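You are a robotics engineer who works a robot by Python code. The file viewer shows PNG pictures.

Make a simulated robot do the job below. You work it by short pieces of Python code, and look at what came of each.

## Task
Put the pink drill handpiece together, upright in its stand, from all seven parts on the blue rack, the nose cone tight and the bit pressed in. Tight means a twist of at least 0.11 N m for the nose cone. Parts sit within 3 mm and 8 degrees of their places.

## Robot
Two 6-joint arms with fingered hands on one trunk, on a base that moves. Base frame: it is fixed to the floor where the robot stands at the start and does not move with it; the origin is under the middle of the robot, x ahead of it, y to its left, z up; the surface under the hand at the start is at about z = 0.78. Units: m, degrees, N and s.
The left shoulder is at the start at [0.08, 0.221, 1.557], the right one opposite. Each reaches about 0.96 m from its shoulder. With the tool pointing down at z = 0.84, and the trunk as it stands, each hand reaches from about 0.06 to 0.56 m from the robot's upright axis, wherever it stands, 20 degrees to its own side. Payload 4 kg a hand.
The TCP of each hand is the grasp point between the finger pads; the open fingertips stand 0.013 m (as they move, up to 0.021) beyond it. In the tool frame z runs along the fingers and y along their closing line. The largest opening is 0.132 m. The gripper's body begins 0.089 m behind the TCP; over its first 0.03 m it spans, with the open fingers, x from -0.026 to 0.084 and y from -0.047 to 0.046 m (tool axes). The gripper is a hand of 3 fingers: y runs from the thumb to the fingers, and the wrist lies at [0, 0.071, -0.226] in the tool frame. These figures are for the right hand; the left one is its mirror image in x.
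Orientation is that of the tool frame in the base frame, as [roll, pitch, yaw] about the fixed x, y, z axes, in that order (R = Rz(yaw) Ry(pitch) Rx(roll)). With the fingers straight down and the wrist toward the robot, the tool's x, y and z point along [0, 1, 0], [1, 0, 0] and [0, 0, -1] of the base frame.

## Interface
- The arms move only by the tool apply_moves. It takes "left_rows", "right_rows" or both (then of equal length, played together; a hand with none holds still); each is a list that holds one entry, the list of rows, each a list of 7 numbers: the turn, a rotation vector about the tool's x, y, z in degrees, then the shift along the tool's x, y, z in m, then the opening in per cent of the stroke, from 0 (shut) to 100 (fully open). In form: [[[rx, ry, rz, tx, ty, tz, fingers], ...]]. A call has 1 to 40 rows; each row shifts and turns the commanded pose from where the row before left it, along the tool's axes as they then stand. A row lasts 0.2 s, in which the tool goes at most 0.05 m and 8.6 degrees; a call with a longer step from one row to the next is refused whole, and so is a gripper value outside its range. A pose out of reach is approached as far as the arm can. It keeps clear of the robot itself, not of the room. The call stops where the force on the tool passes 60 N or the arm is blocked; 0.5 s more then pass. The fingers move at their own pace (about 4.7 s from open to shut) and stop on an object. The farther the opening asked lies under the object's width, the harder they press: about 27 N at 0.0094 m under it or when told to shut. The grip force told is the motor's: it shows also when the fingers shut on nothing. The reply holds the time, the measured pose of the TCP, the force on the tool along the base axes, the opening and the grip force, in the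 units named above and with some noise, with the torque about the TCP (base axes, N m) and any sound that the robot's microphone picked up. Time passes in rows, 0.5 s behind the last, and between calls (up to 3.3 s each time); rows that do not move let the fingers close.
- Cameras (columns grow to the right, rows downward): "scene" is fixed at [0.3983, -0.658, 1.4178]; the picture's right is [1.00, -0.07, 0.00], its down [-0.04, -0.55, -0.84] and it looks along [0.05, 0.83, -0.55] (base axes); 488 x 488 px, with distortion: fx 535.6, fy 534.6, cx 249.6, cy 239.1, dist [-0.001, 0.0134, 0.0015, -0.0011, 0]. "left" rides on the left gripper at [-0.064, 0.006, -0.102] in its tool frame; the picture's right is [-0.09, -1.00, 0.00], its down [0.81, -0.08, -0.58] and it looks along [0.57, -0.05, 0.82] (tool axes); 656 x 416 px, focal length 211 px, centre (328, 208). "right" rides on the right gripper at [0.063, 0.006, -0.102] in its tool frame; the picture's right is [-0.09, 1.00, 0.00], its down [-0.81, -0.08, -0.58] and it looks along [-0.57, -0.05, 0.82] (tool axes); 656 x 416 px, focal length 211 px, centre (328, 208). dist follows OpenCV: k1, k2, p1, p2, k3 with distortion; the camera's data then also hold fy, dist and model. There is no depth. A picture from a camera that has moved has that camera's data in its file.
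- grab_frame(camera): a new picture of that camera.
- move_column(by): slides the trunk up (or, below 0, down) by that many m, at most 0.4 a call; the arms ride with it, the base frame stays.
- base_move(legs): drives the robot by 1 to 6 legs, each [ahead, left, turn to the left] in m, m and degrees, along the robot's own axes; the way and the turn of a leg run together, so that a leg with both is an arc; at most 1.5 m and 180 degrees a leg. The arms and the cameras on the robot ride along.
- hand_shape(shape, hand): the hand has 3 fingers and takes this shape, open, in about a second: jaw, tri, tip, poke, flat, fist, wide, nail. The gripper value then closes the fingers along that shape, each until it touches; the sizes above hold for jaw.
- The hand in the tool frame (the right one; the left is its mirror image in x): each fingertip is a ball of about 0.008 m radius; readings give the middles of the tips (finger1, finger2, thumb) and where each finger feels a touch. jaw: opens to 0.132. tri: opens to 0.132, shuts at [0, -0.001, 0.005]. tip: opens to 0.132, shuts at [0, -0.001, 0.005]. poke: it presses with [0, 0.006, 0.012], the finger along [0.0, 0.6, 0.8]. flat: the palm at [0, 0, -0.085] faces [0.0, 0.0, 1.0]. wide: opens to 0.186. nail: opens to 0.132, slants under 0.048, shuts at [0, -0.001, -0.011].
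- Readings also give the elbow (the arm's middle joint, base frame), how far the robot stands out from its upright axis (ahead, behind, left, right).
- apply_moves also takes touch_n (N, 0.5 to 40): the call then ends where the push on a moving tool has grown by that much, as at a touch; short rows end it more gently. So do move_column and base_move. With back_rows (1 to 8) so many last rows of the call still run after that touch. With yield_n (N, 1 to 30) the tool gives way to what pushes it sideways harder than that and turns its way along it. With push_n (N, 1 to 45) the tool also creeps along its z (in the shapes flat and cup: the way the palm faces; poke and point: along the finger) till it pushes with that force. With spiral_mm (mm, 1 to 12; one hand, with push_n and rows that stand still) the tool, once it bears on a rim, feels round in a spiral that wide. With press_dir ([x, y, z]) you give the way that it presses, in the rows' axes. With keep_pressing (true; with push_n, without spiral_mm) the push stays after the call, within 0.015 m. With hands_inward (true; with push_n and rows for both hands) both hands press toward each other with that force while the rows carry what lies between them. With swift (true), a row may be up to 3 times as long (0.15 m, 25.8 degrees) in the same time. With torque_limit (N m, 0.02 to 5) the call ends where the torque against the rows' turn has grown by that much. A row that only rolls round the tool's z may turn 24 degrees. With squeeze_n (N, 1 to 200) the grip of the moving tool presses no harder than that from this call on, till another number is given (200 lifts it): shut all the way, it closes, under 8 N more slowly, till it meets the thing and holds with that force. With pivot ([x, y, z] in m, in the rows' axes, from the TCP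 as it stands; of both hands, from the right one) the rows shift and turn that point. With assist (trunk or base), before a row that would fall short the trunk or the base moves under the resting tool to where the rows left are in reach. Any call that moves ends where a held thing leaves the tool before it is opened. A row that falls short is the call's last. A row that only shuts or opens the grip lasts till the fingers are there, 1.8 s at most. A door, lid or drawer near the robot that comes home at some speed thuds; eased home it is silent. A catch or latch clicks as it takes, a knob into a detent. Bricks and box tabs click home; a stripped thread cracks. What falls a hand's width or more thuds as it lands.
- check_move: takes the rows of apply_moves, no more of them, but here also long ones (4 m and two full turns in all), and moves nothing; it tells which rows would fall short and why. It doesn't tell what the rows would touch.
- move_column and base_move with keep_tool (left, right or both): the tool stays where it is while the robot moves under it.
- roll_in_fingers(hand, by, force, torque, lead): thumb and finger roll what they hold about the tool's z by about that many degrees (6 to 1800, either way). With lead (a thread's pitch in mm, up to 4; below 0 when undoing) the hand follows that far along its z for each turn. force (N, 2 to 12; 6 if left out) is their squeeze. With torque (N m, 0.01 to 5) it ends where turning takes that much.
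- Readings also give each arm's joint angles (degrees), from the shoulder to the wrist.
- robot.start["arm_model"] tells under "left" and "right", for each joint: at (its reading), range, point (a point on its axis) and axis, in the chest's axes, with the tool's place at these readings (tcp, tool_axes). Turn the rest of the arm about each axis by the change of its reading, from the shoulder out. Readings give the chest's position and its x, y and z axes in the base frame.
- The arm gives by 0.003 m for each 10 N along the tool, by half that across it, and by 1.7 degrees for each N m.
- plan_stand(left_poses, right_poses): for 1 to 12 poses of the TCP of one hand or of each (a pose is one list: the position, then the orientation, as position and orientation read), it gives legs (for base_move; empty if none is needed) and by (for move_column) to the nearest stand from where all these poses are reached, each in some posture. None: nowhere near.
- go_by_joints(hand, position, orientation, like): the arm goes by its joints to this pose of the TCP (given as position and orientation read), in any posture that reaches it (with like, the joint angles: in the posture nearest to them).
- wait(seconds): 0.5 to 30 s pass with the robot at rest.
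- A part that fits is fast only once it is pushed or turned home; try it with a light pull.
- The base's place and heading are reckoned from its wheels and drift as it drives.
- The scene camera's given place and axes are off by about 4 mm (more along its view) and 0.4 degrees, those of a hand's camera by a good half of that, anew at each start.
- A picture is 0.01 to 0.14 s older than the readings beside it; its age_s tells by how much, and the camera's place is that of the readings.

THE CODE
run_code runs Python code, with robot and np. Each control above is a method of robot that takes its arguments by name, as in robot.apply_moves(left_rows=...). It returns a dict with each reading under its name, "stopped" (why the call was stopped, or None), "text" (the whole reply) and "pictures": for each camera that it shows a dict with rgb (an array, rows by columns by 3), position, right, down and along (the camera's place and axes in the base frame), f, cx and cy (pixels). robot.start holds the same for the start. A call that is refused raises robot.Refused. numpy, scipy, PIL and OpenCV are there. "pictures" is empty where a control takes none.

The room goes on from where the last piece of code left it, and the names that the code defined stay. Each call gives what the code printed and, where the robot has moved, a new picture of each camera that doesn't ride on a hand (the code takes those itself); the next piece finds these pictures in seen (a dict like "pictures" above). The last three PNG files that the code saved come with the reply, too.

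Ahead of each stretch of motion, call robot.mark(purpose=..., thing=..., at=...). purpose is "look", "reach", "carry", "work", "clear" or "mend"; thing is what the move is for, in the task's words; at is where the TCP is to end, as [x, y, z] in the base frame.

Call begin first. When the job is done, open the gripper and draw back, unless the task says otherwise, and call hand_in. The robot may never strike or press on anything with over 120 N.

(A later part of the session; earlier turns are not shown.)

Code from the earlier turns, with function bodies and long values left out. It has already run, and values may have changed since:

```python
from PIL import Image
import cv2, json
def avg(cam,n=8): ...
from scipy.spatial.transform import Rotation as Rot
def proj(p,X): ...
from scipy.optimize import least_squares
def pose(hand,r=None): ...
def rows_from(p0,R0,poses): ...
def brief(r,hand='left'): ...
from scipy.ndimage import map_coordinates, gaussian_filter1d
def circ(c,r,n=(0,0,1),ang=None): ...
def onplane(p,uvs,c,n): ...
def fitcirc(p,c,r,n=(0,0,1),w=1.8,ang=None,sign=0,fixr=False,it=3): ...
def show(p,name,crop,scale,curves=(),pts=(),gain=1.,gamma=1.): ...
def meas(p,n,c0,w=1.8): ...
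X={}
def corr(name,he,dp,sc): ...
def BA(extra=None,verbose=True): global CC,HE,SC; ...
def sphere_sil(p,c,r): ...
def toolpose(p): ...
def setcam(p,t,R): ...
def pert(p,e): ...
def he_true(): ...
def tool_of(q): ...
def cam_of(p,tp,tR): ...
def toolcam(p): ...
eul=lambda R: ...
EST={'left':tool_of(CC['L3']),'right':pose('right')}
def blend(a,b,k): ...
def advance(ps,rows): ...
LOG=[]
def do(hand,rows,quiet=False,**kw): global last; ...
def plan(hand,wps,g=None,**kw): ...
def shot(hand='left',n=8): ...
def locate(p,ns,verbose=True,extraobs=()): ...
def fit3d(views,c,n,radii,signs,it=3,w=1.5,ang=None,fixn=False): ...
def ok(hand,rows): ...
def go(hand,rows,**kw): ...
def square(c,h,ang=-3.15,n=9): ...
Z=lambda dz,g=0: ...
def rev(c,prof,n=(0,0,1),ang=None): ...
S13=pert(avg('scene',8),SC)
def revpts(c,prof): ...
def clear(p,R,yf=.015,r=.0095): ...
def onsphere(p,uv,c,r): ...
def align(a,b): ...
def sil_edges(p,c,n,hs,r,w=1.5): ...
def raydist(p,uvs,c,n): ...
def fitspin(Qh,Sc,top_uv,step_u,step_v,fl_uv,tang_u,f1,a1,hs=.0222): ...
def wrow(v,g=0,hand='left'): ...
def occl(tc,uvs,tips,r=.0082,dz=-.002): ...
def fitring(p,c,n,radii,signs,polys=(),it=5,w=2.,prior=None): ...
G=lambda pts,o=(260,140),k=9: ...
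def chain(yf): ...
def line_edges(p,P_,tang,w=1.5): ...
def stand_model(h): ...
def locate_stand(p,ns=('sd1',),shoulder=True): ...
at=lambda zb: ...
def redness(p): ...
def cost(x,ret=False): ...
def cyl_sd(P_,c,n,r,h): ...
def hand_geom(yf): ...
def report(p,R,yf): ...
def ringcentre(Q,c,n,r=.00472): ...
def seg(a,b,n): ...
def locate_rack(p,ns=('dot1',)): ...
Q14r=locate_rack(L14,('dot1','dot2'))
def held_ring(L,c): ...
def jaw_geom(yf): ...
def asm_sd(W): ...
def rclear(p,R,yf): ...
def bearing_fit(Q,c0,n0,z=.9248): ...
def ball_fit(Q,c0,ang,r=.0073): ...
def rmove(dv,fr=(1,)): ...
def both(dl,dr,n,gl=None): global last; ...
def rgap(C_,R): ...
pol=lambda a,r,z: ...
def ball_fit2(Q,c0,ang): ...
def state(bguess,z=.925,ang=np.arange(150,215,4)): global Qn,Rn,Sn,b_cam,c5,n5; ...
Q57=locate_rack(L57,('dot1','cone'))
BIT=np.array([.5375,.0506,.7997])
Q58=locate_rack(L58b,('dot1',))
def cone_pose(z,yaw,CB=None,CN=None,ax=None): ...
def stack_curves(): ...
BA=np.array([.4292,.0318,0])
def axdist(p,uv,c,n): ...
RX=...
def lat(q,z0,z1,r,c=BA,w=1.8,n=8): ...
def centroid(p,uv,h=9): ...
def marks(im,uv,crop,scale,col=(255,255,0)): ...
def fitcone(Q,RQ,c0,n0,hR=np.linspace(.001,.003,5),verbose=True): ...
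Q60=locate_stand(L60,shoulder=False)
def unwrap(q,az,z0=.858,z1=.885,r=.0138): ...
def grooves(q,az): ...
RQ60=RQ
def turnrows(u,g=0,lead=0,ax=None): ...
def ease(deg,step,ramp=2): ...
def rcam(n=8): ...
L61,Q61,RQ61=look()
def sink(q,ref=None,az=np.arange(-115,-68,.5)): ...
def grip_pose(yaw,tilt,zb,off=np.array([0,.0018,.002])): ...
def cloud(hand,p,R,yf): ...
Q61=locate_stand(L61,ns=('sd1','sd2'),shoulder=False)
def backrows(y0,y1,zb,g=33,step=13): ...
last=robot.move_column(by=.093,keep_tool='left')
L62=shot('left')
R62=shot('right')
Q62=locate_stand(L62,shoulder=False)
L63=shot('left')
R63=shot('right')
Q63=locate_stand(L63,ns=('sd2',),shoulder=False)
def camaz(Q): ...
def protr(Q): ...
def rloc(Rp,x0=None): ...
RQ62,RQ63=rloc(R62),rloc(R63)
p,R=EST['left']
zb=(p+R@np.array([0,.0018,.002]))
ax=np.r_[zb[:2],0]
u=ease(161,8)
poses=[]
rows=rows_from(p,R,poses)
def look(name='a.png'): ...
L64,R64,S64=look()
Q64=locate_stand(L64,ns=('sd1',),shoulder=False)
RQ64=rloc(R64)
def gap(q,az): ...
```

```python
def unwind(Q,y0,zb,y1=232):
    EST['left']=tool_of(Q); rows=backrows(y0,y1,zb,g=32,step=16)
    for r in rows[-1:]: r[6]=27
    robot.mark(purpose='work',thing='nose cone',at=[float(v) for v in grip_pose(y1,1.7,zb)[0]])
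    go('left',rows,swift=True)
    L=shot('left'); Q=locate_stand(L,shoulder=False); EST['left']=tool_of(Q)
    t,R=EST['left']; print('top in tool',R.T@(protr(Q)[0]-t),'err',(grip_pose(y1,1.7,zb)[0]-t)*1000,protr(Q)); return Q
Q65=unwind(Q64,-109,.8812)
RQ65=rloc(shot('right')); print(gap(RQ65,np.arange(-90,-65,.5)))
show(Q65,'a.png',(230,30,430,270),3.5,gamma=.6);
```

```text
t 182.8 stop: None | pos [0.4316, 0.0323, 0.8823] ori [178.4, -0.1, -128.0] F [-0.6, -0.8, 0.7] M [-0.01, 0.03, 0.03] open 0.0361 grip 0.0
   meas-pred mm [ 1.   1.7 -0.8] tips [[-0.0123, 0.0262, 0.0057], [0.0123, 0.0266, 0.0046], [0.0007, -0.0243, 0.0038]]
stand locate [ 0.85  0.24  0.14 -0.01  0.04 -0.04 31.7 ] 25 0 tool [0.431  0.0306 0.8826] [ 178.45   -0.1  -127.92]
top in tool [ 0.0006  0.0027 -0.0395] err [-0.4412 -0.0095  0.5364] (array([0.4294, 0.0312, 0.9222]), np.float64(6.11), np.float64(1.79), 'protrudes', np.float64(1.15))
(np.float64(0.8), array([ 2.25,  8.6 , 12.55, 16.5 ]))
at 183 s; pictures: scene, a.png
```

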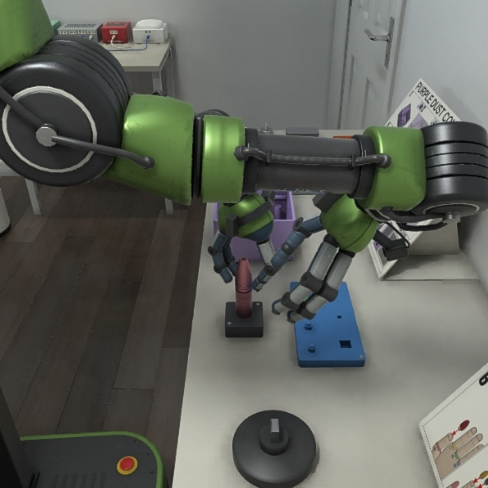

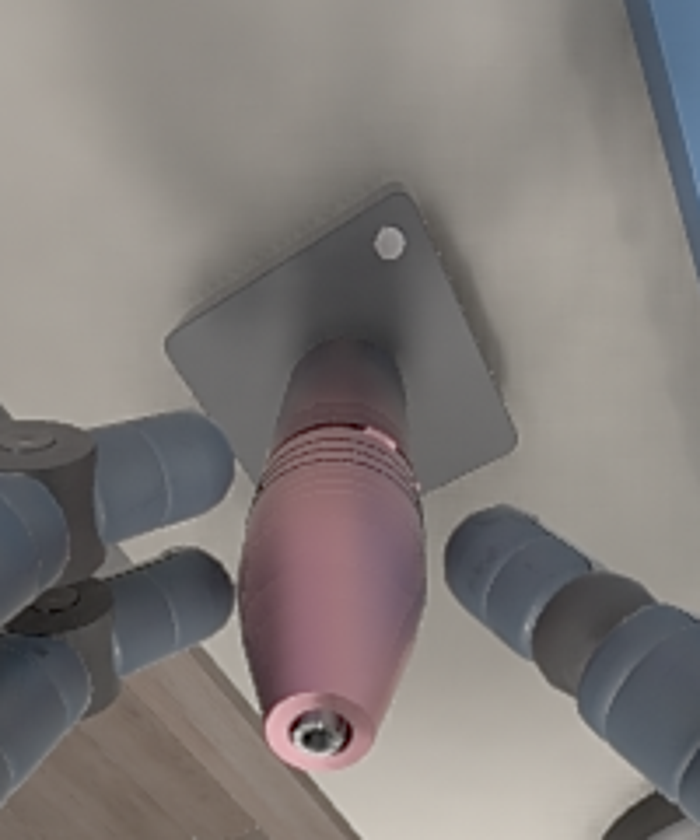

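```python
def screw(u,shift=(0,-.0004),push=2,tl=.15,**kw):
    p,R=EST['left']; ax=np.r_[(p+R@np.array([0,.0016,.002]))[:2],0]; poses=[]
    for a in u:
        Rz=Rot.from_rotvec([0,0,-np.radians(a)]).as_matrix(); poses.append((ax+Rz@(p-ax)+np.r_[shift,0]*min(1,a/50)-[0,0,.001*a/360],Rz@R,0))
    robot.mark(purpose='work',thing='nose cone',at=[float(v) for v in poses[-1][0]])
    return go('left',rows_from(p,R,poses),push_n=push,torque_limit=tl,**kw)
e=EST['left']; go('left',[Z(0,0)],squeeze_n=10); EST['left']=e
screw(np.arange(1,41)*8.55,shift=(-.0001,-.0005))
L66,R66,S66=look()
Q66=locate_stand(L66,shoulder=False); print(protr(Q66),gap(rloc(R66),np.arange(-90,-65,.5)),last['left_joint angles'])
```

```text
t 184.2 stop: None | pos [0.4315, 0.0322, 0.8818] ori [178.5, -0.1, -128.1] F [0.8, -0.2, -0.5] M [-0.01, 0.02, 0.0] open 0.0209 grip 10.1
   meas-pred mm [ 0.5  1.6 -0.8] tips [[-0.012, 0.0181, 0.0052], [0.013, 0.0184, 0.0054], [-0.0001, -0.0182, 0.0039]]
   > left_mean force: [0.18, -0.45, 0.33]
   > left_touch: [[-0.0084, 0.0128, 0.0046], [0.0073, 0.0129, 0.0052], [0.0002, -0.0127, 0.0042]]
   > right_mean force: [-0.16, -0.32, 0.14]
t 192.8 stop: None | pos [0.4316, 0.032, 0.8794] ori [178.1, 0.3, -110.0] F [2.9, 1.0, 1.1] M [0.02, -0.02, 0.01] open 0.022 grip 10.1
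   meas-pred mm [ 0.4  1.5 -2.3] tips [[-0.012, 0.0181, 0.0052], [0.0115, 0.0168, 0.0051], [-0.0001, -0.0182, 0.0039]]
   > left_touch: [[-0.0083, 0.0136, 0.0042], [0.0081, 0.0124, 0.0035], [-0.0018, -0.0118, 0.0033]]
stand locate [-0.    0.45  0.19 -0.03  0.02 -0.03 31.6 ] 15 0 tool [0.4309 0.0312 0.8798] [ 178.18    0.24 -109.94]
(array([0.4298, 0.0329, 0.9222]), np.float64(5.93), np.float64(1.76), 'protrudes', np.float64(2.0)) (np.float64(0.5), array([ 1.3 ,  7.3 , 11.25, 15.25])) [-30.2, -5.1, 0.0, 84.6, -9.8, -42.2, -164.8]
at 193 s; pictures: scene, a.png
```

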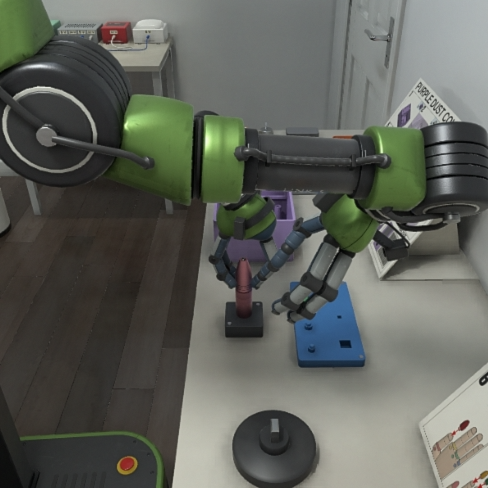

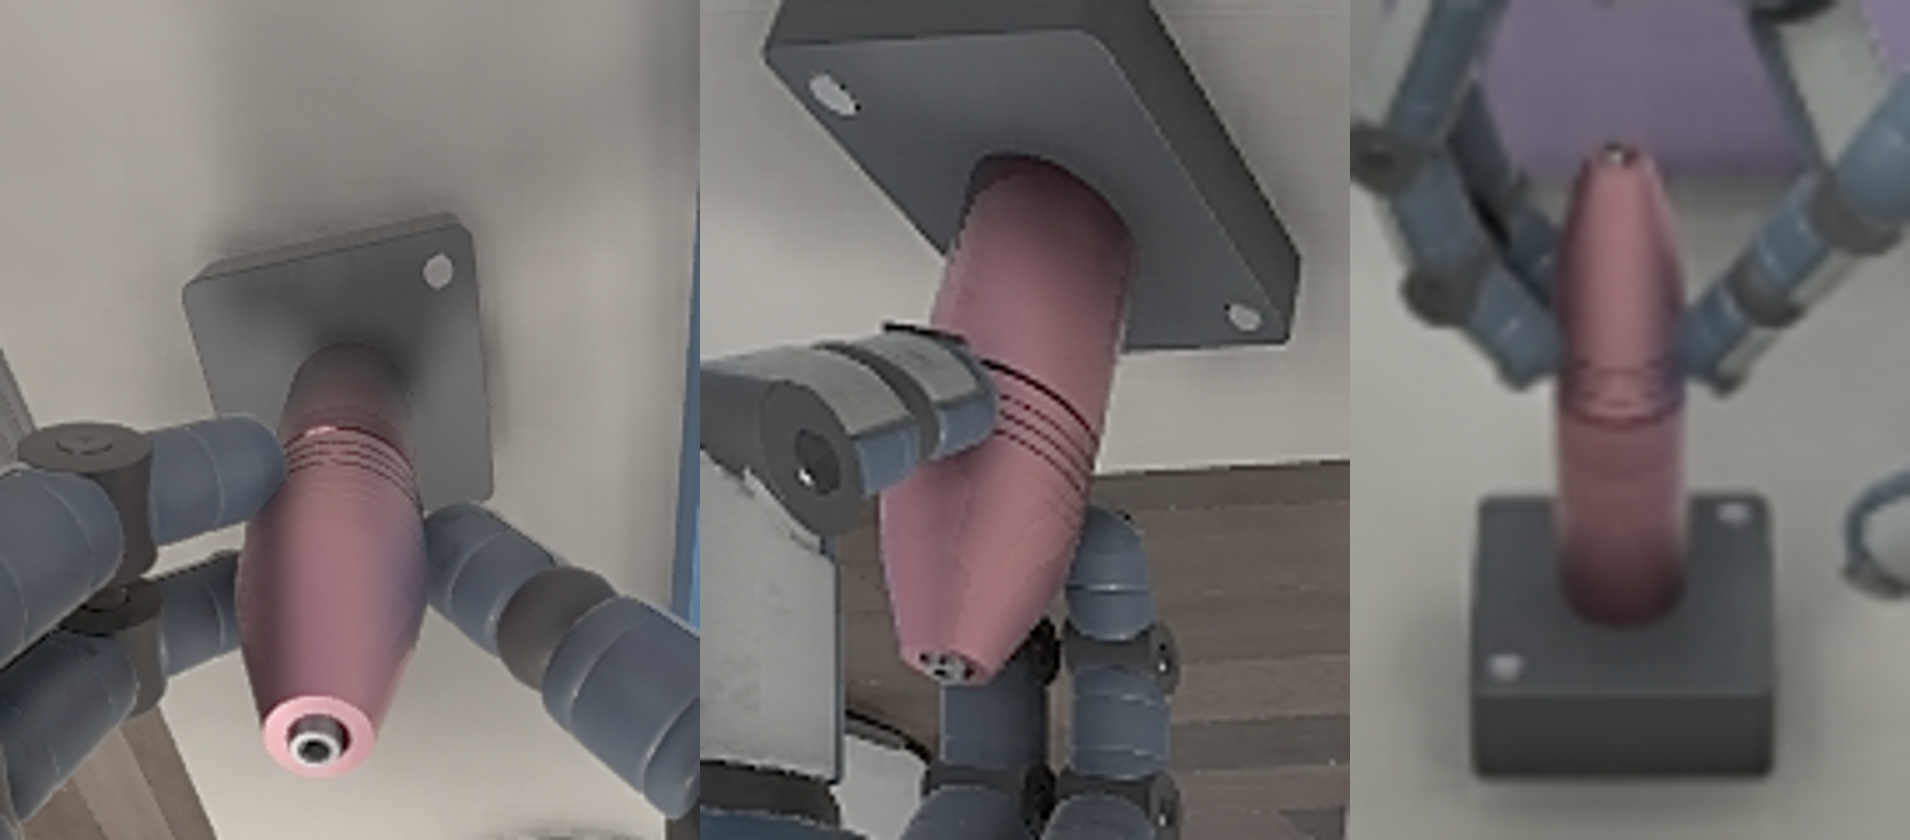

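```python
Q67=unwind(Q66,-110,.8805)
err=grip_pose(232,1.7,.8805)[0]-EST['left'][0]
assert np.linalg.norm(err[:2])<.0012
e=EST['left']; go('left',[Z(0,0)],squeeze_n=10); EST['left']=e
screw(np.arange(1,41)*8.55,shift=tuple(err[:2]+[.0005,-.0004]),tl=.12)
L68,R68,S68=look()
Q68=locate_stand(L68,shoulder=False); print(protr(Q68),gap(rloc(R68),np.arange(-90,-65,.5)),last['left_joint angles'])
```

```text
t 199.2 stop: None | pos [0.4311, 0.0293, 0.8813] ori [178.7, -0.2, -128.2] F [-0.6, 0.3, 0.3] M [-0.01, -0.02, -0.02] open 0.0379 grip 0.2
   meas-pred mm [ 0.5 -1.3 -1.1] tips [[-0.0123, 0.0263, 0.0051], [0.0118, 0.0263, 0.0048], [0.0001, -0.0259, 0.0034]]
stand locate [ 0.65  0.78 -0.01 -0.07  0.12 -0.02 31.94] 24 0 tool [0.4306 0.0293 0.8828] [ 178.65   -0.19 -128.01]
top in tool [-0.0008  0.0031 -0.0393] err [-0.0129  1.2342 -0.347 ] (array([0.4295, 0.0314, 0.9222]), np.float64(6.1), np.float64(1.78), 'protrudes', np.float64(2.07))
Traceback (most recent call last):
  File "code132", line 3, in <module>
    assert np.linalg.norm(err[:2])<.0012
           ^^^^^^^^^^^^^^^^^^^^^^^^^^^^^
AssertionError
at 199 s; pictures: scene
```

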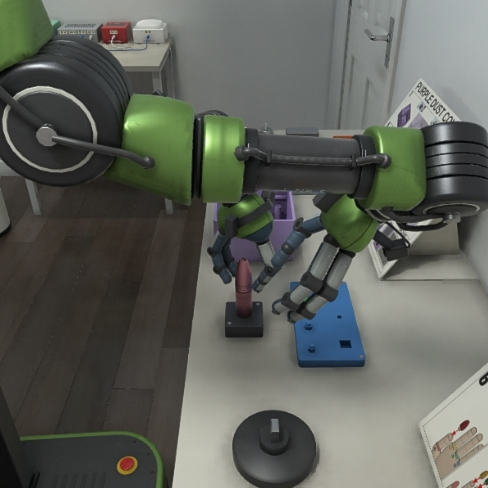

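```python
def regrip(zb,sq):
    err=grip_pose(232,1.7,zb)[0]-EST['left'][0]; err[2]=0; e=(EST['left'][0]+err,EST['left'][1])
    go('left',[wrow(err,0),Z(0,0)],squeeze_n=sq); EST['left']=e
regrip(.8805,10)
screw(np.arange(1,41)*8.55,shift=(.0005,-.0004),tl=.12)
L68,R68,S68=look()
Q68=locate_stand(L68,shoulder=False); print(protr(Q68),gap(rloc(R68),np.arange(-90,-65,.5)),last['left_joint angles'])
```

```text
t 200.2 stop: None | pos [0.4292, 0.0328, 0.8824] ori [178.6, -0.1, -128.3] F [-1.4, -0.2, 1.2] M [-0.04, -0.01, 0.01] open 0.0175 grip 8.9
   meas-pred mm [-1.4  2.2 -0.4] tips [[-0.0116, 0.0176, 0.0061], [0.0112, 0.0171, 0.0065], [0.0002, -0.0202, 0.0046]]
   > left_touch: [[-0.0079, 0.0117, 0.0061], [0.0071, 0.0118, 0.0058], [-0.0004, -0.0126, 0.0049]]
t 208.8 stop: None | pos [0.4317, 0.0312, 0.8793] ori [178.5, 0.0, -110.3] F [-0.3, -0.7, 2.4] M [0.01, -0.04, 0.01] open 0.0197 grip 10.1
   meas-pred mm [ 0.4  0.6 -2.5] tips [[-0.0121, 0.0163, 0.0056], [0.0119, 0.017, 0.0051], [0.0001, -0.0175, 0.0037]]
   > left_touch: [[-0.0082, 0.0119, 0.0052], [0.0079, 0.0118, 0.0049], [0.0008, -0.0119, 0.0036]]
stand locate [-0.11  0.19  0.49 -0.01 -0.02 -0.01 31.63] 15 0 tool [0.431  0.0311 0.8797] [ 178.52   -0.06 -110.26]
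(array([0.4293, 0.0326, 0.9222]), np.float64(4.72), np.float64(1.72), 'protrudes', np.float64(1.55)) (np.float64(0.35), array([ 1.05,  6.6 , 10.55, 14.5 ])) [-30.1, -5.3, 0.0, 84.8, -9.2, -41.6, -165.5]
at 209 s; pictures: scene, a.png
```

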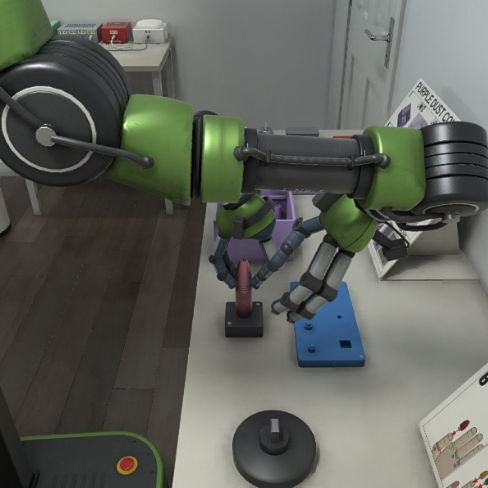

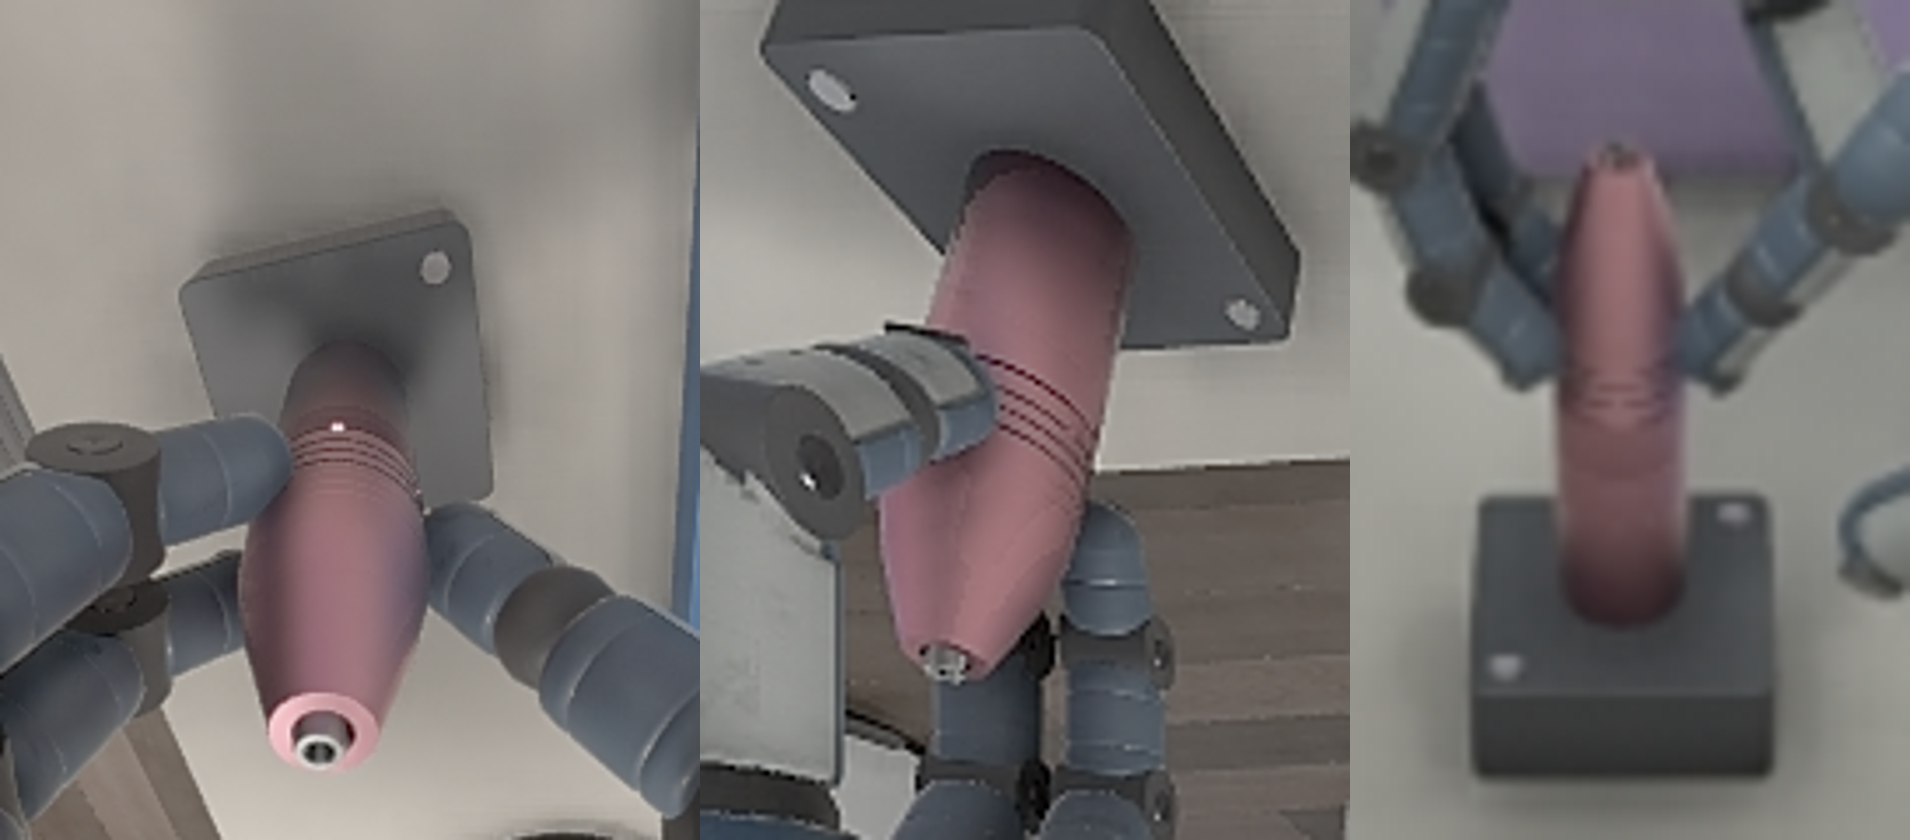

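```python
Q69=unwind(Q68,-110,.8797)
regrip(.8797,12)
st=np.r_[np.full(22,8.5),np.linspace(8,4.5,8),np.full(10,4.)]; print(st.sum())
r=screw(np.cumsum(st),shift=(.0005,-.0004),tl=.08)
L70,R70,S70=look()
print(gap(rloc(R70),np.arange(-90,-65,.5)),last['left_joint angles'])
```

```text
t 215.2 stop: None | pos [0.4293, 0.0308, 0.8798] ori [178.3, -0.2, -127.9] F [-0.9, 0.7, -0.3] M [-0.01, -0.03, -0.03] open 0.0356 grip 0.0
   meas-pred mm [-1.3  0.2 -1.8] tips [[-0.0122, 0.0255, 0.0051], [0.0124, 0.0251, 0.0053], [-0.0003, -0.0234, 0.0034]]
stand locate [ 0.22  0.29  0.23 -0.05  0.1  -0.02 31.65] 25 0 tool [0.43   0.0304 0.8809] [ 178.37   -0.2  -127.84]
top in tool [-0.0021  0.0027 -0.0413] err [0.5284 0.1264 0.7866] (array([0.4302, 0.0331, 0.9222]), np.float64(5.87), np.float64(2.17), 'protrudes', np.float64(1.36))
t 216.7 stop: None | pos [0.4295, 0.0304, 0.8799] ori [178.2, -0.2, -128.0] F [0.3, -1.8, -0.4] M [-0.01, 0.0, -0.02] open 0.0204 grip 8.1
   meas-pred mm [-1.1 -0.2 -1. ] tips [[-0.012, 0.0189, 0.0054], [0.0122, 0.0178, 0.0049], [-0.0001, -0.0183, 0.0039]]
   > left_touch: [[-0.0077, 0.0136, 0.0054], [0.0084, 0.0136, 0.0056], [-0.0022, -0.0112, 0.0042]]
277.0
t 225.2 stop: None | pos [0.4316, 0.0341, 0.8785] ori [178.4, -0.1, -45.1] F [0.9, 1.8, 2.4] M [0.01, 0.01, 0.04] open 0.0212 grip 11.5
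   meas-pred mm [ 0.7  1.8 -1.6] tips [[-0.0121, 0.0176, 0.0039], [0.012, 0.017, 0.0046], [-0.0001, -0.0183, 0.0039]]
   > left_touch: [[-0.0062, 0.0128, 0.0043], [0.0084, 0.0118, 0.0032], [-0.0018, -0.0123, 0.0035]]
(np.float64(0.1), array([ 6.  ,  9.95, 13.9 ])) [-37.6, 2.4, 0.0, 76.3, -39.3, -76.3, -88.5]
at 225 s; pictures: scene, a.png
```

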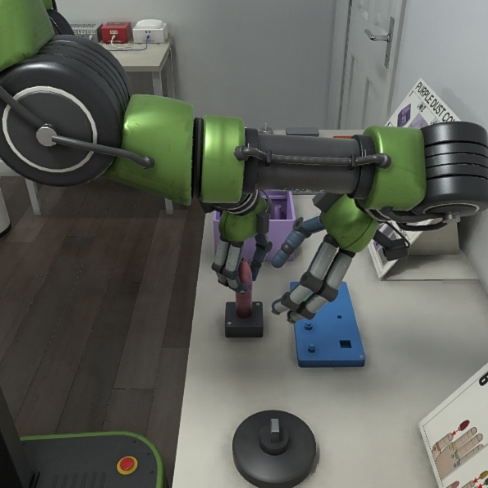

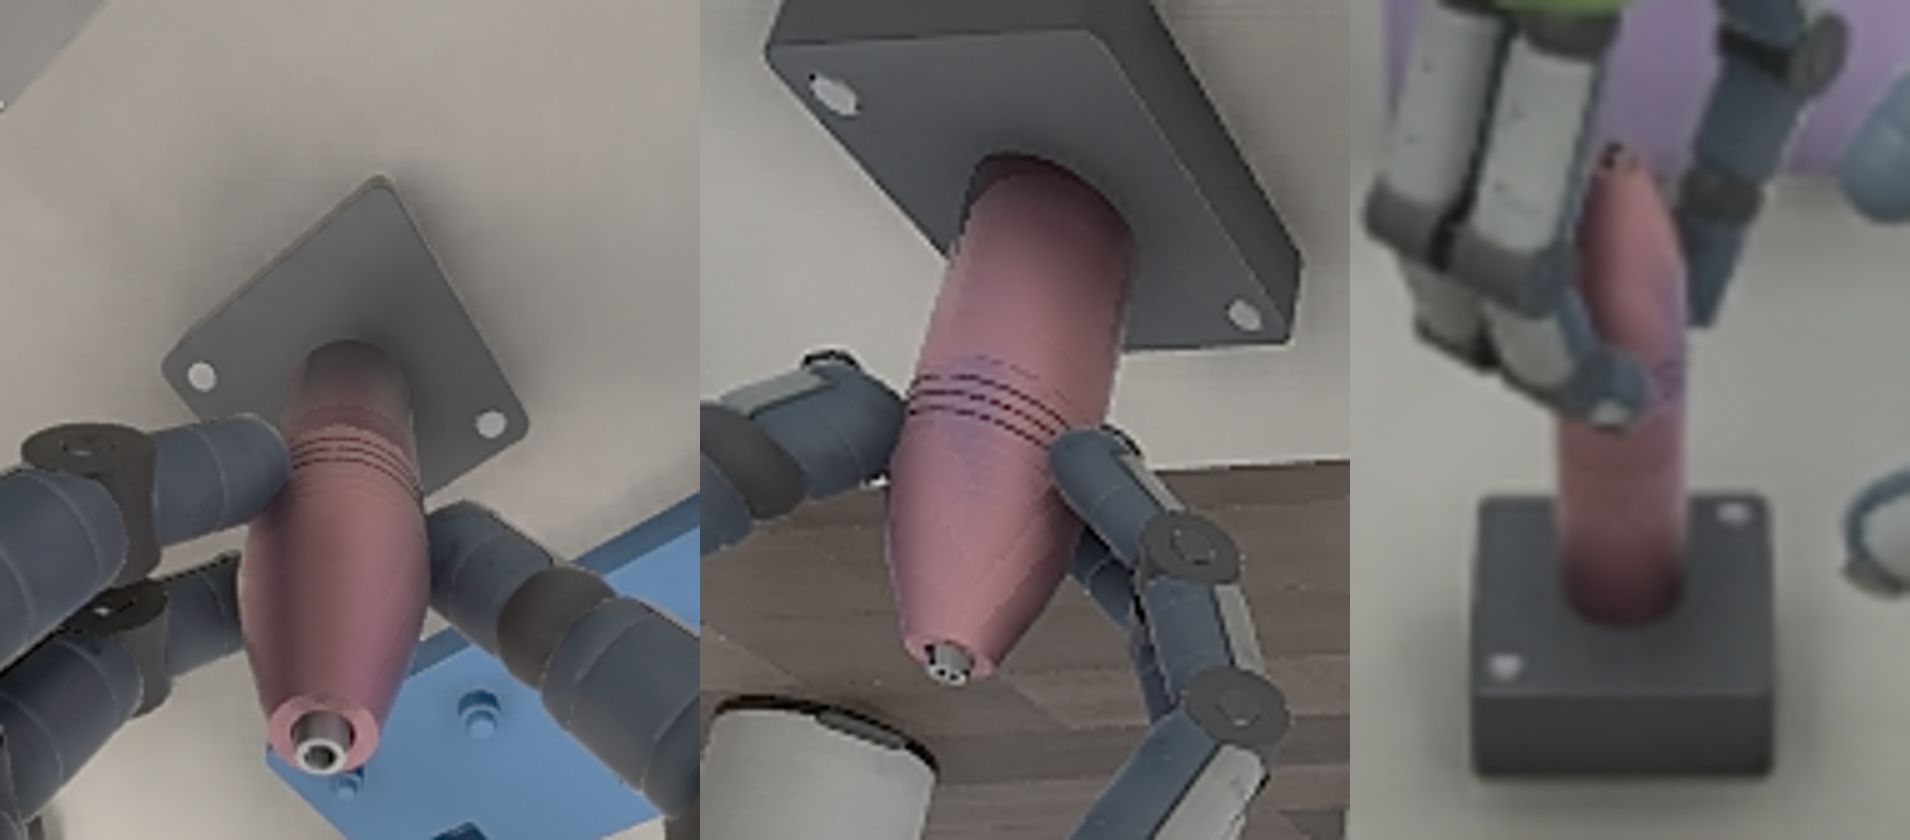

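```python
r=screw(np.arange(1,28)*2.45,shift=(0,0),tl=.15)
L71,R71,S71=look()
print(last['text'])
```

```text
t 232.5 stop: stopped in row 23 (left hand): the torque grew by the amount asked; the commanded pose is now the measured one | pos [0.4312, 0.0312, 0.8782] ori [178.1, 0.3, -98.9] F [0.0, 0.3, -0.4] M [0.04, 0.03, 0.17] open 0.0213 grip 12.0
   meas-pred mm [-0.8 -1.1 -0.1] tips [[-0.0114, 0.0187, 0.0054], [0.0124, 0.0151, 0.0048], [0.0002, -0.0179, 0.0041]]
   > left_touch: [[-0.0077, 0.0139, 0.0054], [0.0073, 0.0115, 0.0037], [0.0001, -0.0115, 0.0041]]
   > stopped in row 23 (left hand): the torque grew by the amount asked; the commanded pose is now the measured one
clock: 232.5
left_position: [0.4312, 0.0312, 0.8782]
left_orientation: [178.1, 0.3, -98.9]
left_force: [0.0, 0.3, -0.4]
left_moment: [0.04, 0.03, 0.17]
left_opening: 0.0213
left_grip_force: 12.0
left_shape: tip
left_fingertips: [[-0.0114, 0.0187, 0.0054], [0.0124, 0.0151, 0.0048], [0.0002, -0.0179, 0.0041]]
left_touch: [[-0.0077, 0.0139, 0.0054], [0.0073, 0.0115, 0.0037], [0.0001, -0.0115, 0.0041]]
left_joint angles: [-32.4, -4.3, 0.0, 83.6, -20.6, -45.4, -146.5]
left_elbow: [0.0894, 0.2146, 1.2068]
right_position: [0.4703, -0.1502, 1.0107]
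right_orientation: [-180.0, 38.1, -0.2]
right_force: [-0.1, 0.8, -0.3]
right_moment: [0.0, -0.01, 0.02]
right_opening: 0.0789
right_grip_force: 0.0
right_shape: jaw
right_fingertips: [[0.0121, 0.0472, 0.0051], [-0.0117, 0.0469, 0.0054], [0.0002, -0.0491, 0.0043]]
right_joint angles: [0.0, 24.3, 0.0, 60.7, 45.0, -114.5, 112.6]
right_elbow: [0.2707, -0.2219, 1.2577]
left joints allow a turn about the tool's z of: [10.0, -330.0]
trunk travel left (down, up): [-0.837, 0.003]
robot x, y, heading: [-0.0008, 0.0032, -0.4]
stands out: [0.664, 0.29, 0.319, 0.293]
chest position: [0.0038, -0.0011, 1.5841]
chest axes: [[1.0, 0.0, -0.0024], [0.0, 1.0, 0.0003], [0.0024, -0.0003, 1.0]]
stopped in row 23 (left hand): the torque grew by the amount asked; the commanded pose is now the measured one
at 232 s; pictures: scene, a.png
```

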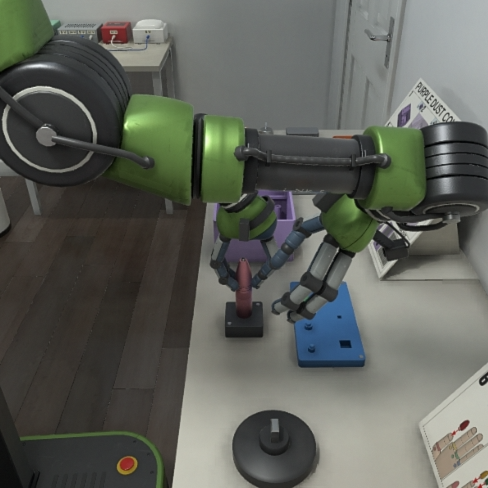

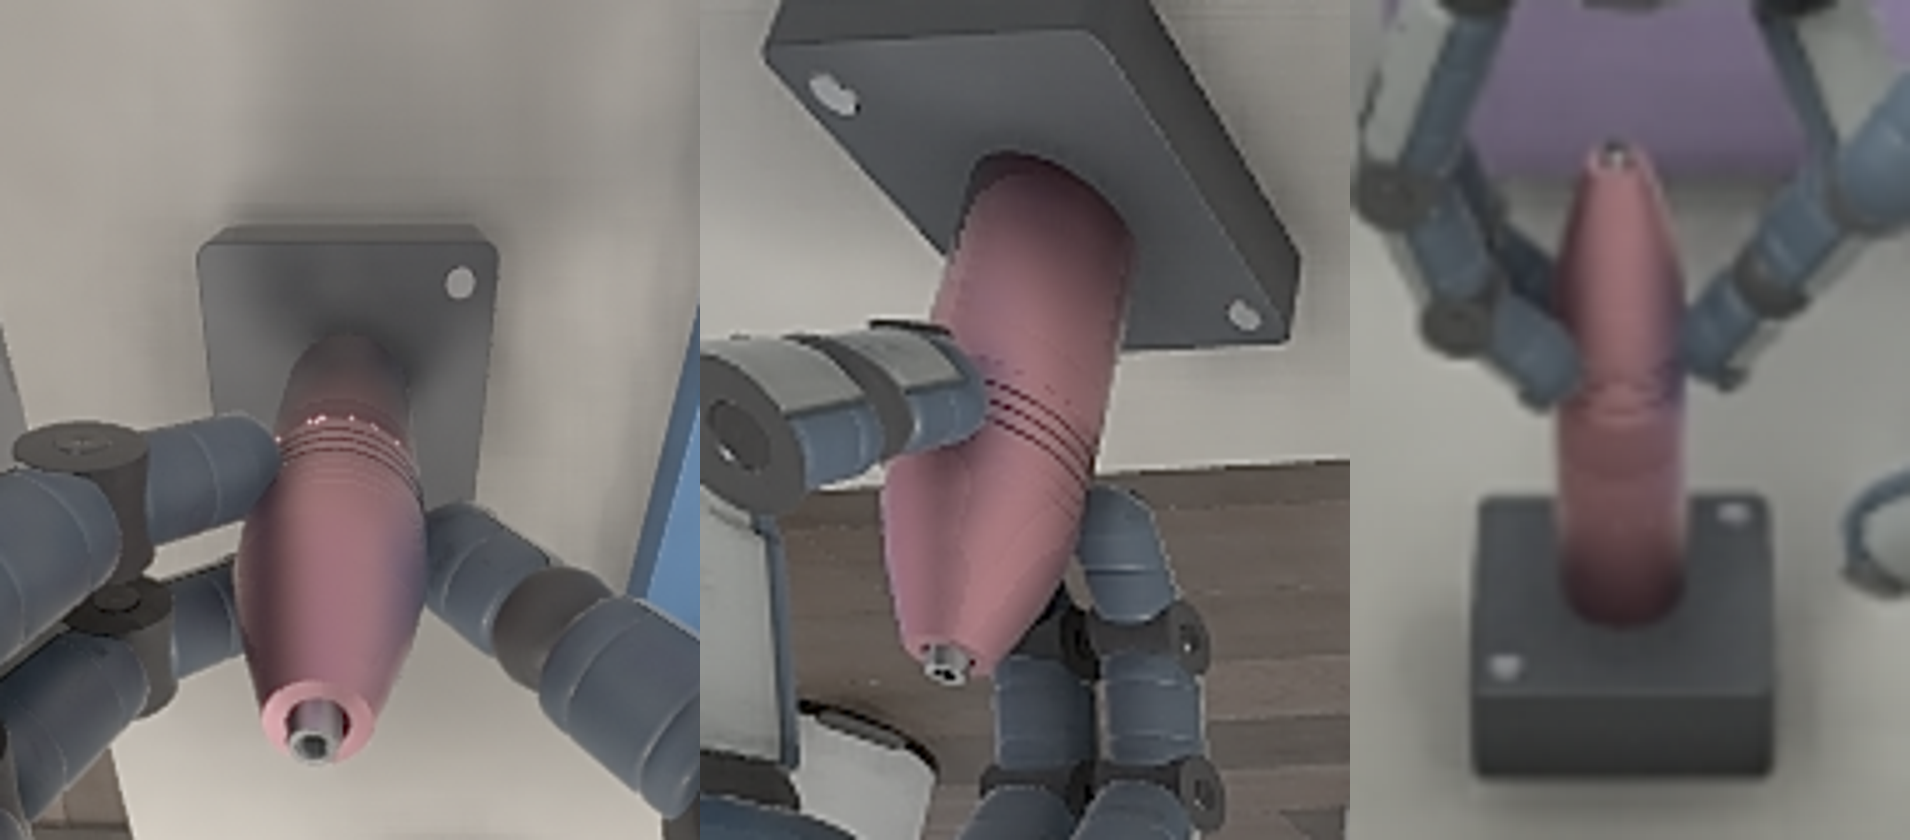

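```python
r=robot.grab_frame(camera='left'); print(r['text'][:1500]); print(r.keys())
if 'left_moment' in r:
    M=np.array([robot.grab_frame(camera='left')['left_moment'] for i in range(12)]); print(M.T,M.mean(0))
```

```text
taken
dict_keys(['stopped', 'text', 'taken', 'pictures'])
at 232 s; pictures: none, as the robot has not moved
```

```python
for i in range(2):
    last=robot.wait(seconds=.5); brief(last); print([l for l in last['text'].split('\n') if 'mean' in l or 'sound' in l])
free=[r['left_moment'][2] for r in LOG[-20:] if r['left_grip_force']<1]; print('free-air Mz',np.mean(free),np.std(free),len(free))
ims=[]
for nm in ['Q14r','Q29r','Q38r','Q44','Q57','Q58','Q62','S13','S3','S43']:
    Q=globals()[nm]; uv=proj(Q,BIT+[0,0,.012]); d=(BIT-Q['position'])@np.array(Q['along']); h=int(Q['f']*.02/d)
    print(nm,uv,h,Q['position'])
    c=(int(uv[0])-h,int(uv[1])-h,int(uv[0])+h,int(uv[1])+h)
    im=show(Q,None,c,360/(2*h),rev(BIT,[(0,.0012),(.009,.005),(.021,.005),(.0236,.0035)],ang=np.arange(0,360,30)),gamma=.7); ims.append(cv2.resize(im,(360,360)))
Image.fromarray(np.vstack([np.hstack(ims[:5]),np.hstack(ims[5:])])).save('a.png')
```

```text
t 233.0 stop: None | pos [0.4312, 0.0312, 0.8783] ori [178.2, 0.3, -98.9] F [0.4, -0.9, 0.0] M [0.01, -0.01, 0.12] open 0.0212 grip 11.7
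['left_mean force: [0.69, 0.1, -0.12]', 'right_mean force: [-0.31, 0.05, 0.11]']
t 233.5 stop: None | pos [0.4312, 0.0312, 0.8783] ori [178.2, 0.3, -98.9] F [0.1, 0.6, -0.4] M [-0.02, -0.03, 0.13] open 0.0212 grip 11.9
['left_mean force: [0.36, 0.03, -0.09]', 'right_mean force: [-0.14, 0.48, 0.3]']
free-air Mz 0.0071428571428571435 0.024907993963089563 7
Q14r [305.6478 253.8243] 24 [0.6549 0.0122 0.9222]
Q29r [201.8643 254.6625] 30 [ 0.652  -0.0018  0.8959]
Q38r [342.8529 288.5451] 27 [0.6393 0.1268 0.8984]
Q44 [235.5506 213.2363] 34 [ 0.6065 -0.0136  0.8928]
Q57 [310.8471 183.6559] 21 [0.6053 0.1116 0.9735]
Q58 [298.1285 226.2569] 28 [0.6075 0.112  0.9172]
Q62 [463.333  23.068] 30 [0.4637 0.076  0.9829]
S13 [305.6748 302.2354] 11 [ 0.3975 -0.6563  1.4141]
S3 [302.8206 303.9887] 11 [ 0.3983 -0.658   1.4178]
S43 [305.6748 302.2354] 11 [ 0.3975 -0.6563  1.4141]
at 233 s; pictures: scene, a.png
```

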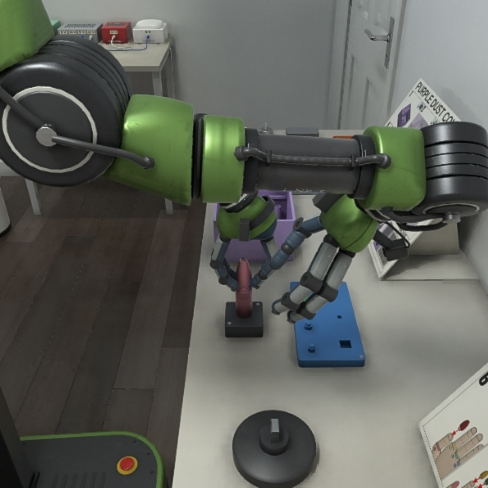

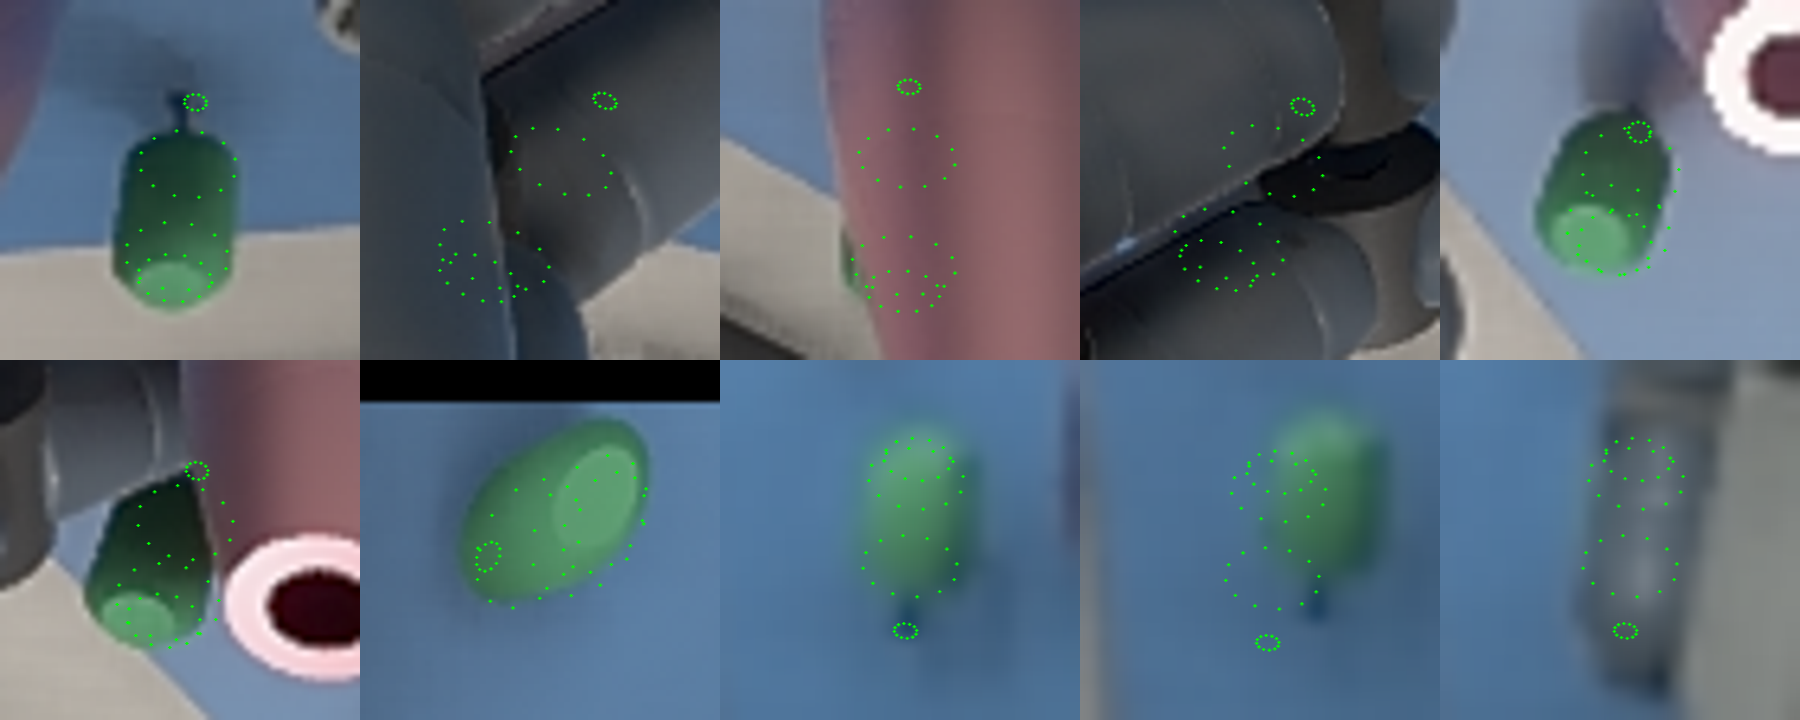

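```python
EST['left']=pose('left'); p,R=EST['left']
rows=turnrows(np.arange(1,6)*1.0,ax=np.r_[(p+R@np.array([0,.0016,.002]))[:2],0])
robot.mark(purpose='work',thing='nose cone',at=[float(v) for v in p])
go('left',rows,torque_limit=.06)
```

```text
t 235.3 stop: None | pos [0.4312, 0.0309, 0.8781] ori [178.3, 0.4, -103.4] F [-0.8, -0.8, 2.9] M [0.03, 0.03, 0.21] open 0.0211 grip 12.1
   meas-pred mm [ 0.  -0.2 -0.2] tips [[-0.0114, 0.0187, 0.0054], [0.0124, 0.0151, 0.0048], [0.0002, -0.0179, 0.0041]]
   > left_touch: [[-0.0093, 0.0135, 0.0057], [0.0074, 0.0107, 0.0045], [0.0002, -0.0108, 0.0044]]
at 235 s; pictures: scene
```

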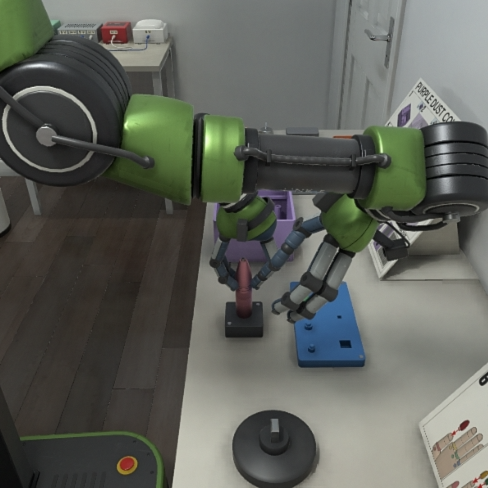

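```python
def green_contour(Q,uv,h):
    x0,y0=max(0,int(uv[0])-h),max(0,int(uv[1])-h); im=Q['rgb'][y0:int(uv[1])+h,x0:int(uv[0])+h].astype(np.float32); im=cv2.resize(im,None,fx=6,fy=6,interpolation=cv2.INTER_CUBIC)
    g=(im[...,1]-np.maximum(im[...,0],im[...,2]))/(im.sum(2)+1); m=(g>.012).astype(np.uint8)
    cs,_=cv2.findContours(m,cv2.RETR_EXTERNAL,cv2.CHAIN_APPROX_NONE); c=max(cs,key=cv2.contourArea)[::6,0]
    return (c+.5)/6+[x0,y0]
def hull(Q,top,n,pr):
    P=np.vstack([circ(top-n*h,r,n,np.arange(0,360,5)) for h,r in pr]); return cv2.convexHull((proj(Q,P)*100).astype(np.float32))
def hdist(Q,top,n,pr,e):
    H=hull(Q,top,n,pr); return np.array([cv2.pointPolygonTest(H,(float(u*100),float(v*100)),True)/100 for u,v in e])
Q62r=locate_rack(L62,('dot2','sd1')); L72=shot('left'); Q72=locate_stand(L72,shoulder=False)
V=[Q14r,Q57,Q62r,S13]
EC=[green_contour(Q,proj(Q,BIT+[0,0,.014]),h) for Q,h in zip(V,(20,20,28,10))]
def bprof(x): return [(0,x[0]/1000),(x[1]/1000,x[2]/1000),(x[3]/1000,x[2]/1000),((x[3]+x[1])/1000,x[0]/1000)]
def f(x):
    n=np.array([x[3],x[4],1]); n/=np.linalg.norm(n)
    return np.concatenate([hdist(Q,x[:3]/1000,n,bprof(x[5:]),e) for Q,e in zip(V,EC)]+[[(x[5]-3.7)*5]])
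s=least_squares(f,[537,51.5,824.5,0,0,3.7,2.5,6,15],loss='soft_l1',f_scale=.3,diff_step=None,jac=lambda x:np.stack([(f(x+d)-f(x-d))/2/d.sum() for d in np.diag([.05,.05,.05,.005,.005,.05,.05,.05,.05])],1))
print(s.x,np.median(np.abs(s.fun))); BT=s.x[:3]/1000; BN=np.array([s.x[3],s.x[4],1]); BN/=np.linalg.norm(BN); BP=bprof(s.x[5:])
ims=[]
for Q in V+[Q58]:
    uv=proj(Q,BIT+[0,0,.012]); d=(BIT-Q['position'])@np.array(Q['along']); h=int(Q['f']*.02/d); c=(int(uv[0])-h,int(uv[1])-h,int(uv[0])+h,int(uv[1])+h)
    ims.append(cv2.resize(show(Q,None,c,360/(2*h),rev(BT,[(-a,b) for a,b in BP]+[(-(BT[2]-.7997),.0012)],BN,ang=np.arange(0,360,15)),gamma=.7),(360,360)))
Image.fromarray(np.hstack(ims)).save('a.png')
for i,r in enumerate(LOG):
    if r['left_shape']=='nail' and r['left_grip_force']>1: print(i,r['clock'],r['left_position'],r['left_opening'],r['left_grip_force'],r['left_fingertips'],r.get('left_touch'))
```

```text
rack locate [-0.52  0.31 -0.15 -0.03  0.07 -0.04] 94 0.29 tool [0.4305 0.0298 0.883 ] [ 178.26    0.14 -127.95]
stand locate [ 0.41  0.53  1.37 -0.05  0.04  0.02 31.58] 17 0 tool [0.4309 0.0293 0.8778] [ 178.29    0.34 -103.63]
[536.6271  52.8819 823.7794  -0.0149   0.0403   3.7046   1.9692   5.7572  13.8548] 0.3806948144873237
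24 72.1 [0.5963, -0.0124, 0.7954] 0.0093 5.0 [[-0.0119, 0.0136, -0.0113], [0.012, 0.0122, -0.0107], [0.0004, -0.0126, -0.012]] [[-0.0069, 0.0072, -0.0039], [0.0068, 0.0075, -0.0044], [0.0007, -0.0063, -0.008]]
25 73.2 [0.5959, -0.013, 0.8042] 0.0068 5.2 [[-0.0124, 0.0118, -0.0108], [0.011, 0.0104, -0.0115], [-0.0003, -0.0102, -0.0135]] [[-0.0072, 0.0056, -0.0043], [0.0073, 0.006, -0.0041], [0.0014, -0.0092, -0.0025]]
26 76.6 [0.4287, 0.0296, 0.9266] 0.0075 4.6 [[-0.0115, 0.0138, -0.0106], [0.0115, 0.0125, -0.0098], [0.0003, -0.0101, -0.0136]] [[-0.0069, 0.0071, -0.0029], [0.0065, 0.0067, -0.0024], [0.0017, -0.0079, -0.0044]]
27 78.7 [0.4289, 0.0304, 0.8982] 0.007 4.9 [[-0.0113, 0.0123, -0.0109], [0.0123, 0.0111, -0.0098], [-0.0011, -0.0105, -0.0139]] [[-0.007, 0.0069, -0.0033], [0.007, 0.0059, -0.0027], [0.0019, -0.0081, -0.0045]]
28 81.3 [0.4299, 0.0302, 0.8752] 0.007 4.8 [[-0.0125, 0.0118, -0.0101], [0.0123, 0.0111, -0.0098], [-0.0012, -0.0115, -0.0131]] [[-0.0071, 0.0074, -0.003], [0.007, 0.0057, -0.003], [0.0025, -0.0072, -0.0058]]
29 83.4 [0.4283, 0.0307, 0.8715] 0.0071 5.3 [[-0.0125, 0.0118, -0.0101], [0.0123, 0.0111, -0.0098], [-0.0006, -0.0113, -0.0135]] [[-0.0067, 0.0066, -0.003], [0.0071, 0.0051, -0.0028], [0.0022, -0.0071, -0.0063]]
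33 91.4 [0.5881, 0.1004, 0.7968] 0.0061 3.7 [[-0.012, 0.0109, -0.0108], [0.013, 0.0101, -0.0111], [-0.0001, -0.0105, -0.0131]] [[-0.0075, 0.0065, -0.0122], [0.0054, 0.0062, -0.012], [0.0, -0.0035, -0.0124]]
34 95.0 [0.4315, 0.0331, 0.9287] 0.0055 4.1 [[-0.0126, 0.0105, -0.011], [0.013, 0.0101, -0.0111], [-0.0003, -0.0121, -0.0114]] [[-0.0069, 0.0054, -0.0117], [0.0063, 0.0047, -0.011], [-0.0002, -0.0042, -0.0122]]
35 97.7 [0.4306, 0.0307, 0.8955] 0.0055 3.9 [[-0.0126, 0.0105, -0.011], [0.013, 0.0101, -0.0111], [-0.0003, -0.0121, -0.0114]] [[-0.0067, 0.0041, -0.0117], [0.0056, 0.0051, -0.0108], [-0.0002, -0.0041, -0.0122]]
36 100.4 [0.4296, 0.0311, 0.8759] 0.0053 3.7 [[-0.0126, 0.0102, -0.0116], [0.0121, 0.0086, -0.0104], [0.0, -0.0115, -0.0118]] [[-0.0071, 0.0047, -0.0114], [0.0066, 0.0047, -0.0121], [-0.0001, -0.004, -0.0119]]
41 109.1 [0.5375, 0.0002, 0.8001] 0.0015 3.7 [[-0.0122, 0.0103, -0.0113], [0.0116, 0.0078, -0.0094], [0.0001, -0.0095, -0.0116]] [[-0.0067, 0.0041, -0.004], [0.0069, 0.002, -0.003], [0.0015, -0.0072, -0.0032]]
42 111.3 [0.5555, -0.0071, 0.8064] 0.0008 2.8 [[-0.012, 0.0114, -0.0109], [0.0123, 0.0053, -0.012], [-0.0005, -0.0084, -0.0116]] [[-0.0071, 0.005, -0.0034], None, [-0.0053, -0.0055, -0.0026]]
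43 115.9 [0.4259, 0.0335, 0.9268] 0.0015 3.1 [[-0.012, 0.0098, -0.0107], [0.0121, 0.0067, -0.012], [0.0003, -0.0092, -0.0112]] [[-0.0073, 0.0046, -0.0039], None, [-0.0052, -0.0058, -0.0027]]
44 116.8 [0.4221, 0.0346, 0.9187] 0.0015 2.6 [[-0.012, 0.0098, -0.0107], [0.0121, 0.0067, -0.012], [0.0003, -0.0092, -0.0112]] [[-0.0074, 0.0048, -0.0033], None, [-0.005, -0.0056, -0.0033]]
45 117.3 [0.4227, 0.0331, 0.9185] 0.0015 3.1 [[-0.012, 0.0098, -0.0107], [0.0121, 0.0067, -0.012], [0.0003, -0.0092, -0.0112]] [[-0.0066, 0.0049, -0.0043], None, [-0.0049, -0.0064, -0.0023]]
46 118.5 [0.4219, 0.0351, 0.9129] 0.0002 3.3 [[-0.0118, 0.0075, -0.0111], [0.0123, 0.0061, -0.0125], [0.0004, -0.0076, -0.0125]] None
47 124.5 [0.4217, 0.0369, 0.912] 0.0002 2.7 [[-0.012, 0.0058, -0.0102], [0.0117, 0.0051, -0.0114], [-0.0006, -0.0047, -0.0135]] None
48 125.7 [0.4218, 0.0369, 0.912] 0.0002 3.5 [[-0.012, 0.0058, -0.0102], [0.0117, 0.0051, -0.0114], [-0.0006, -0.0047, -0.0135]] None
49 126.3 [0.4218, 0.0369, 0.912] 0.0002 3.0 [[-0.012, 0.0058, -0.0102], [0.0117, 0.0051, -0.0114], [-0.0006, -0.0047, -0.0135]] None
at 235 s; pictures: a.png
```

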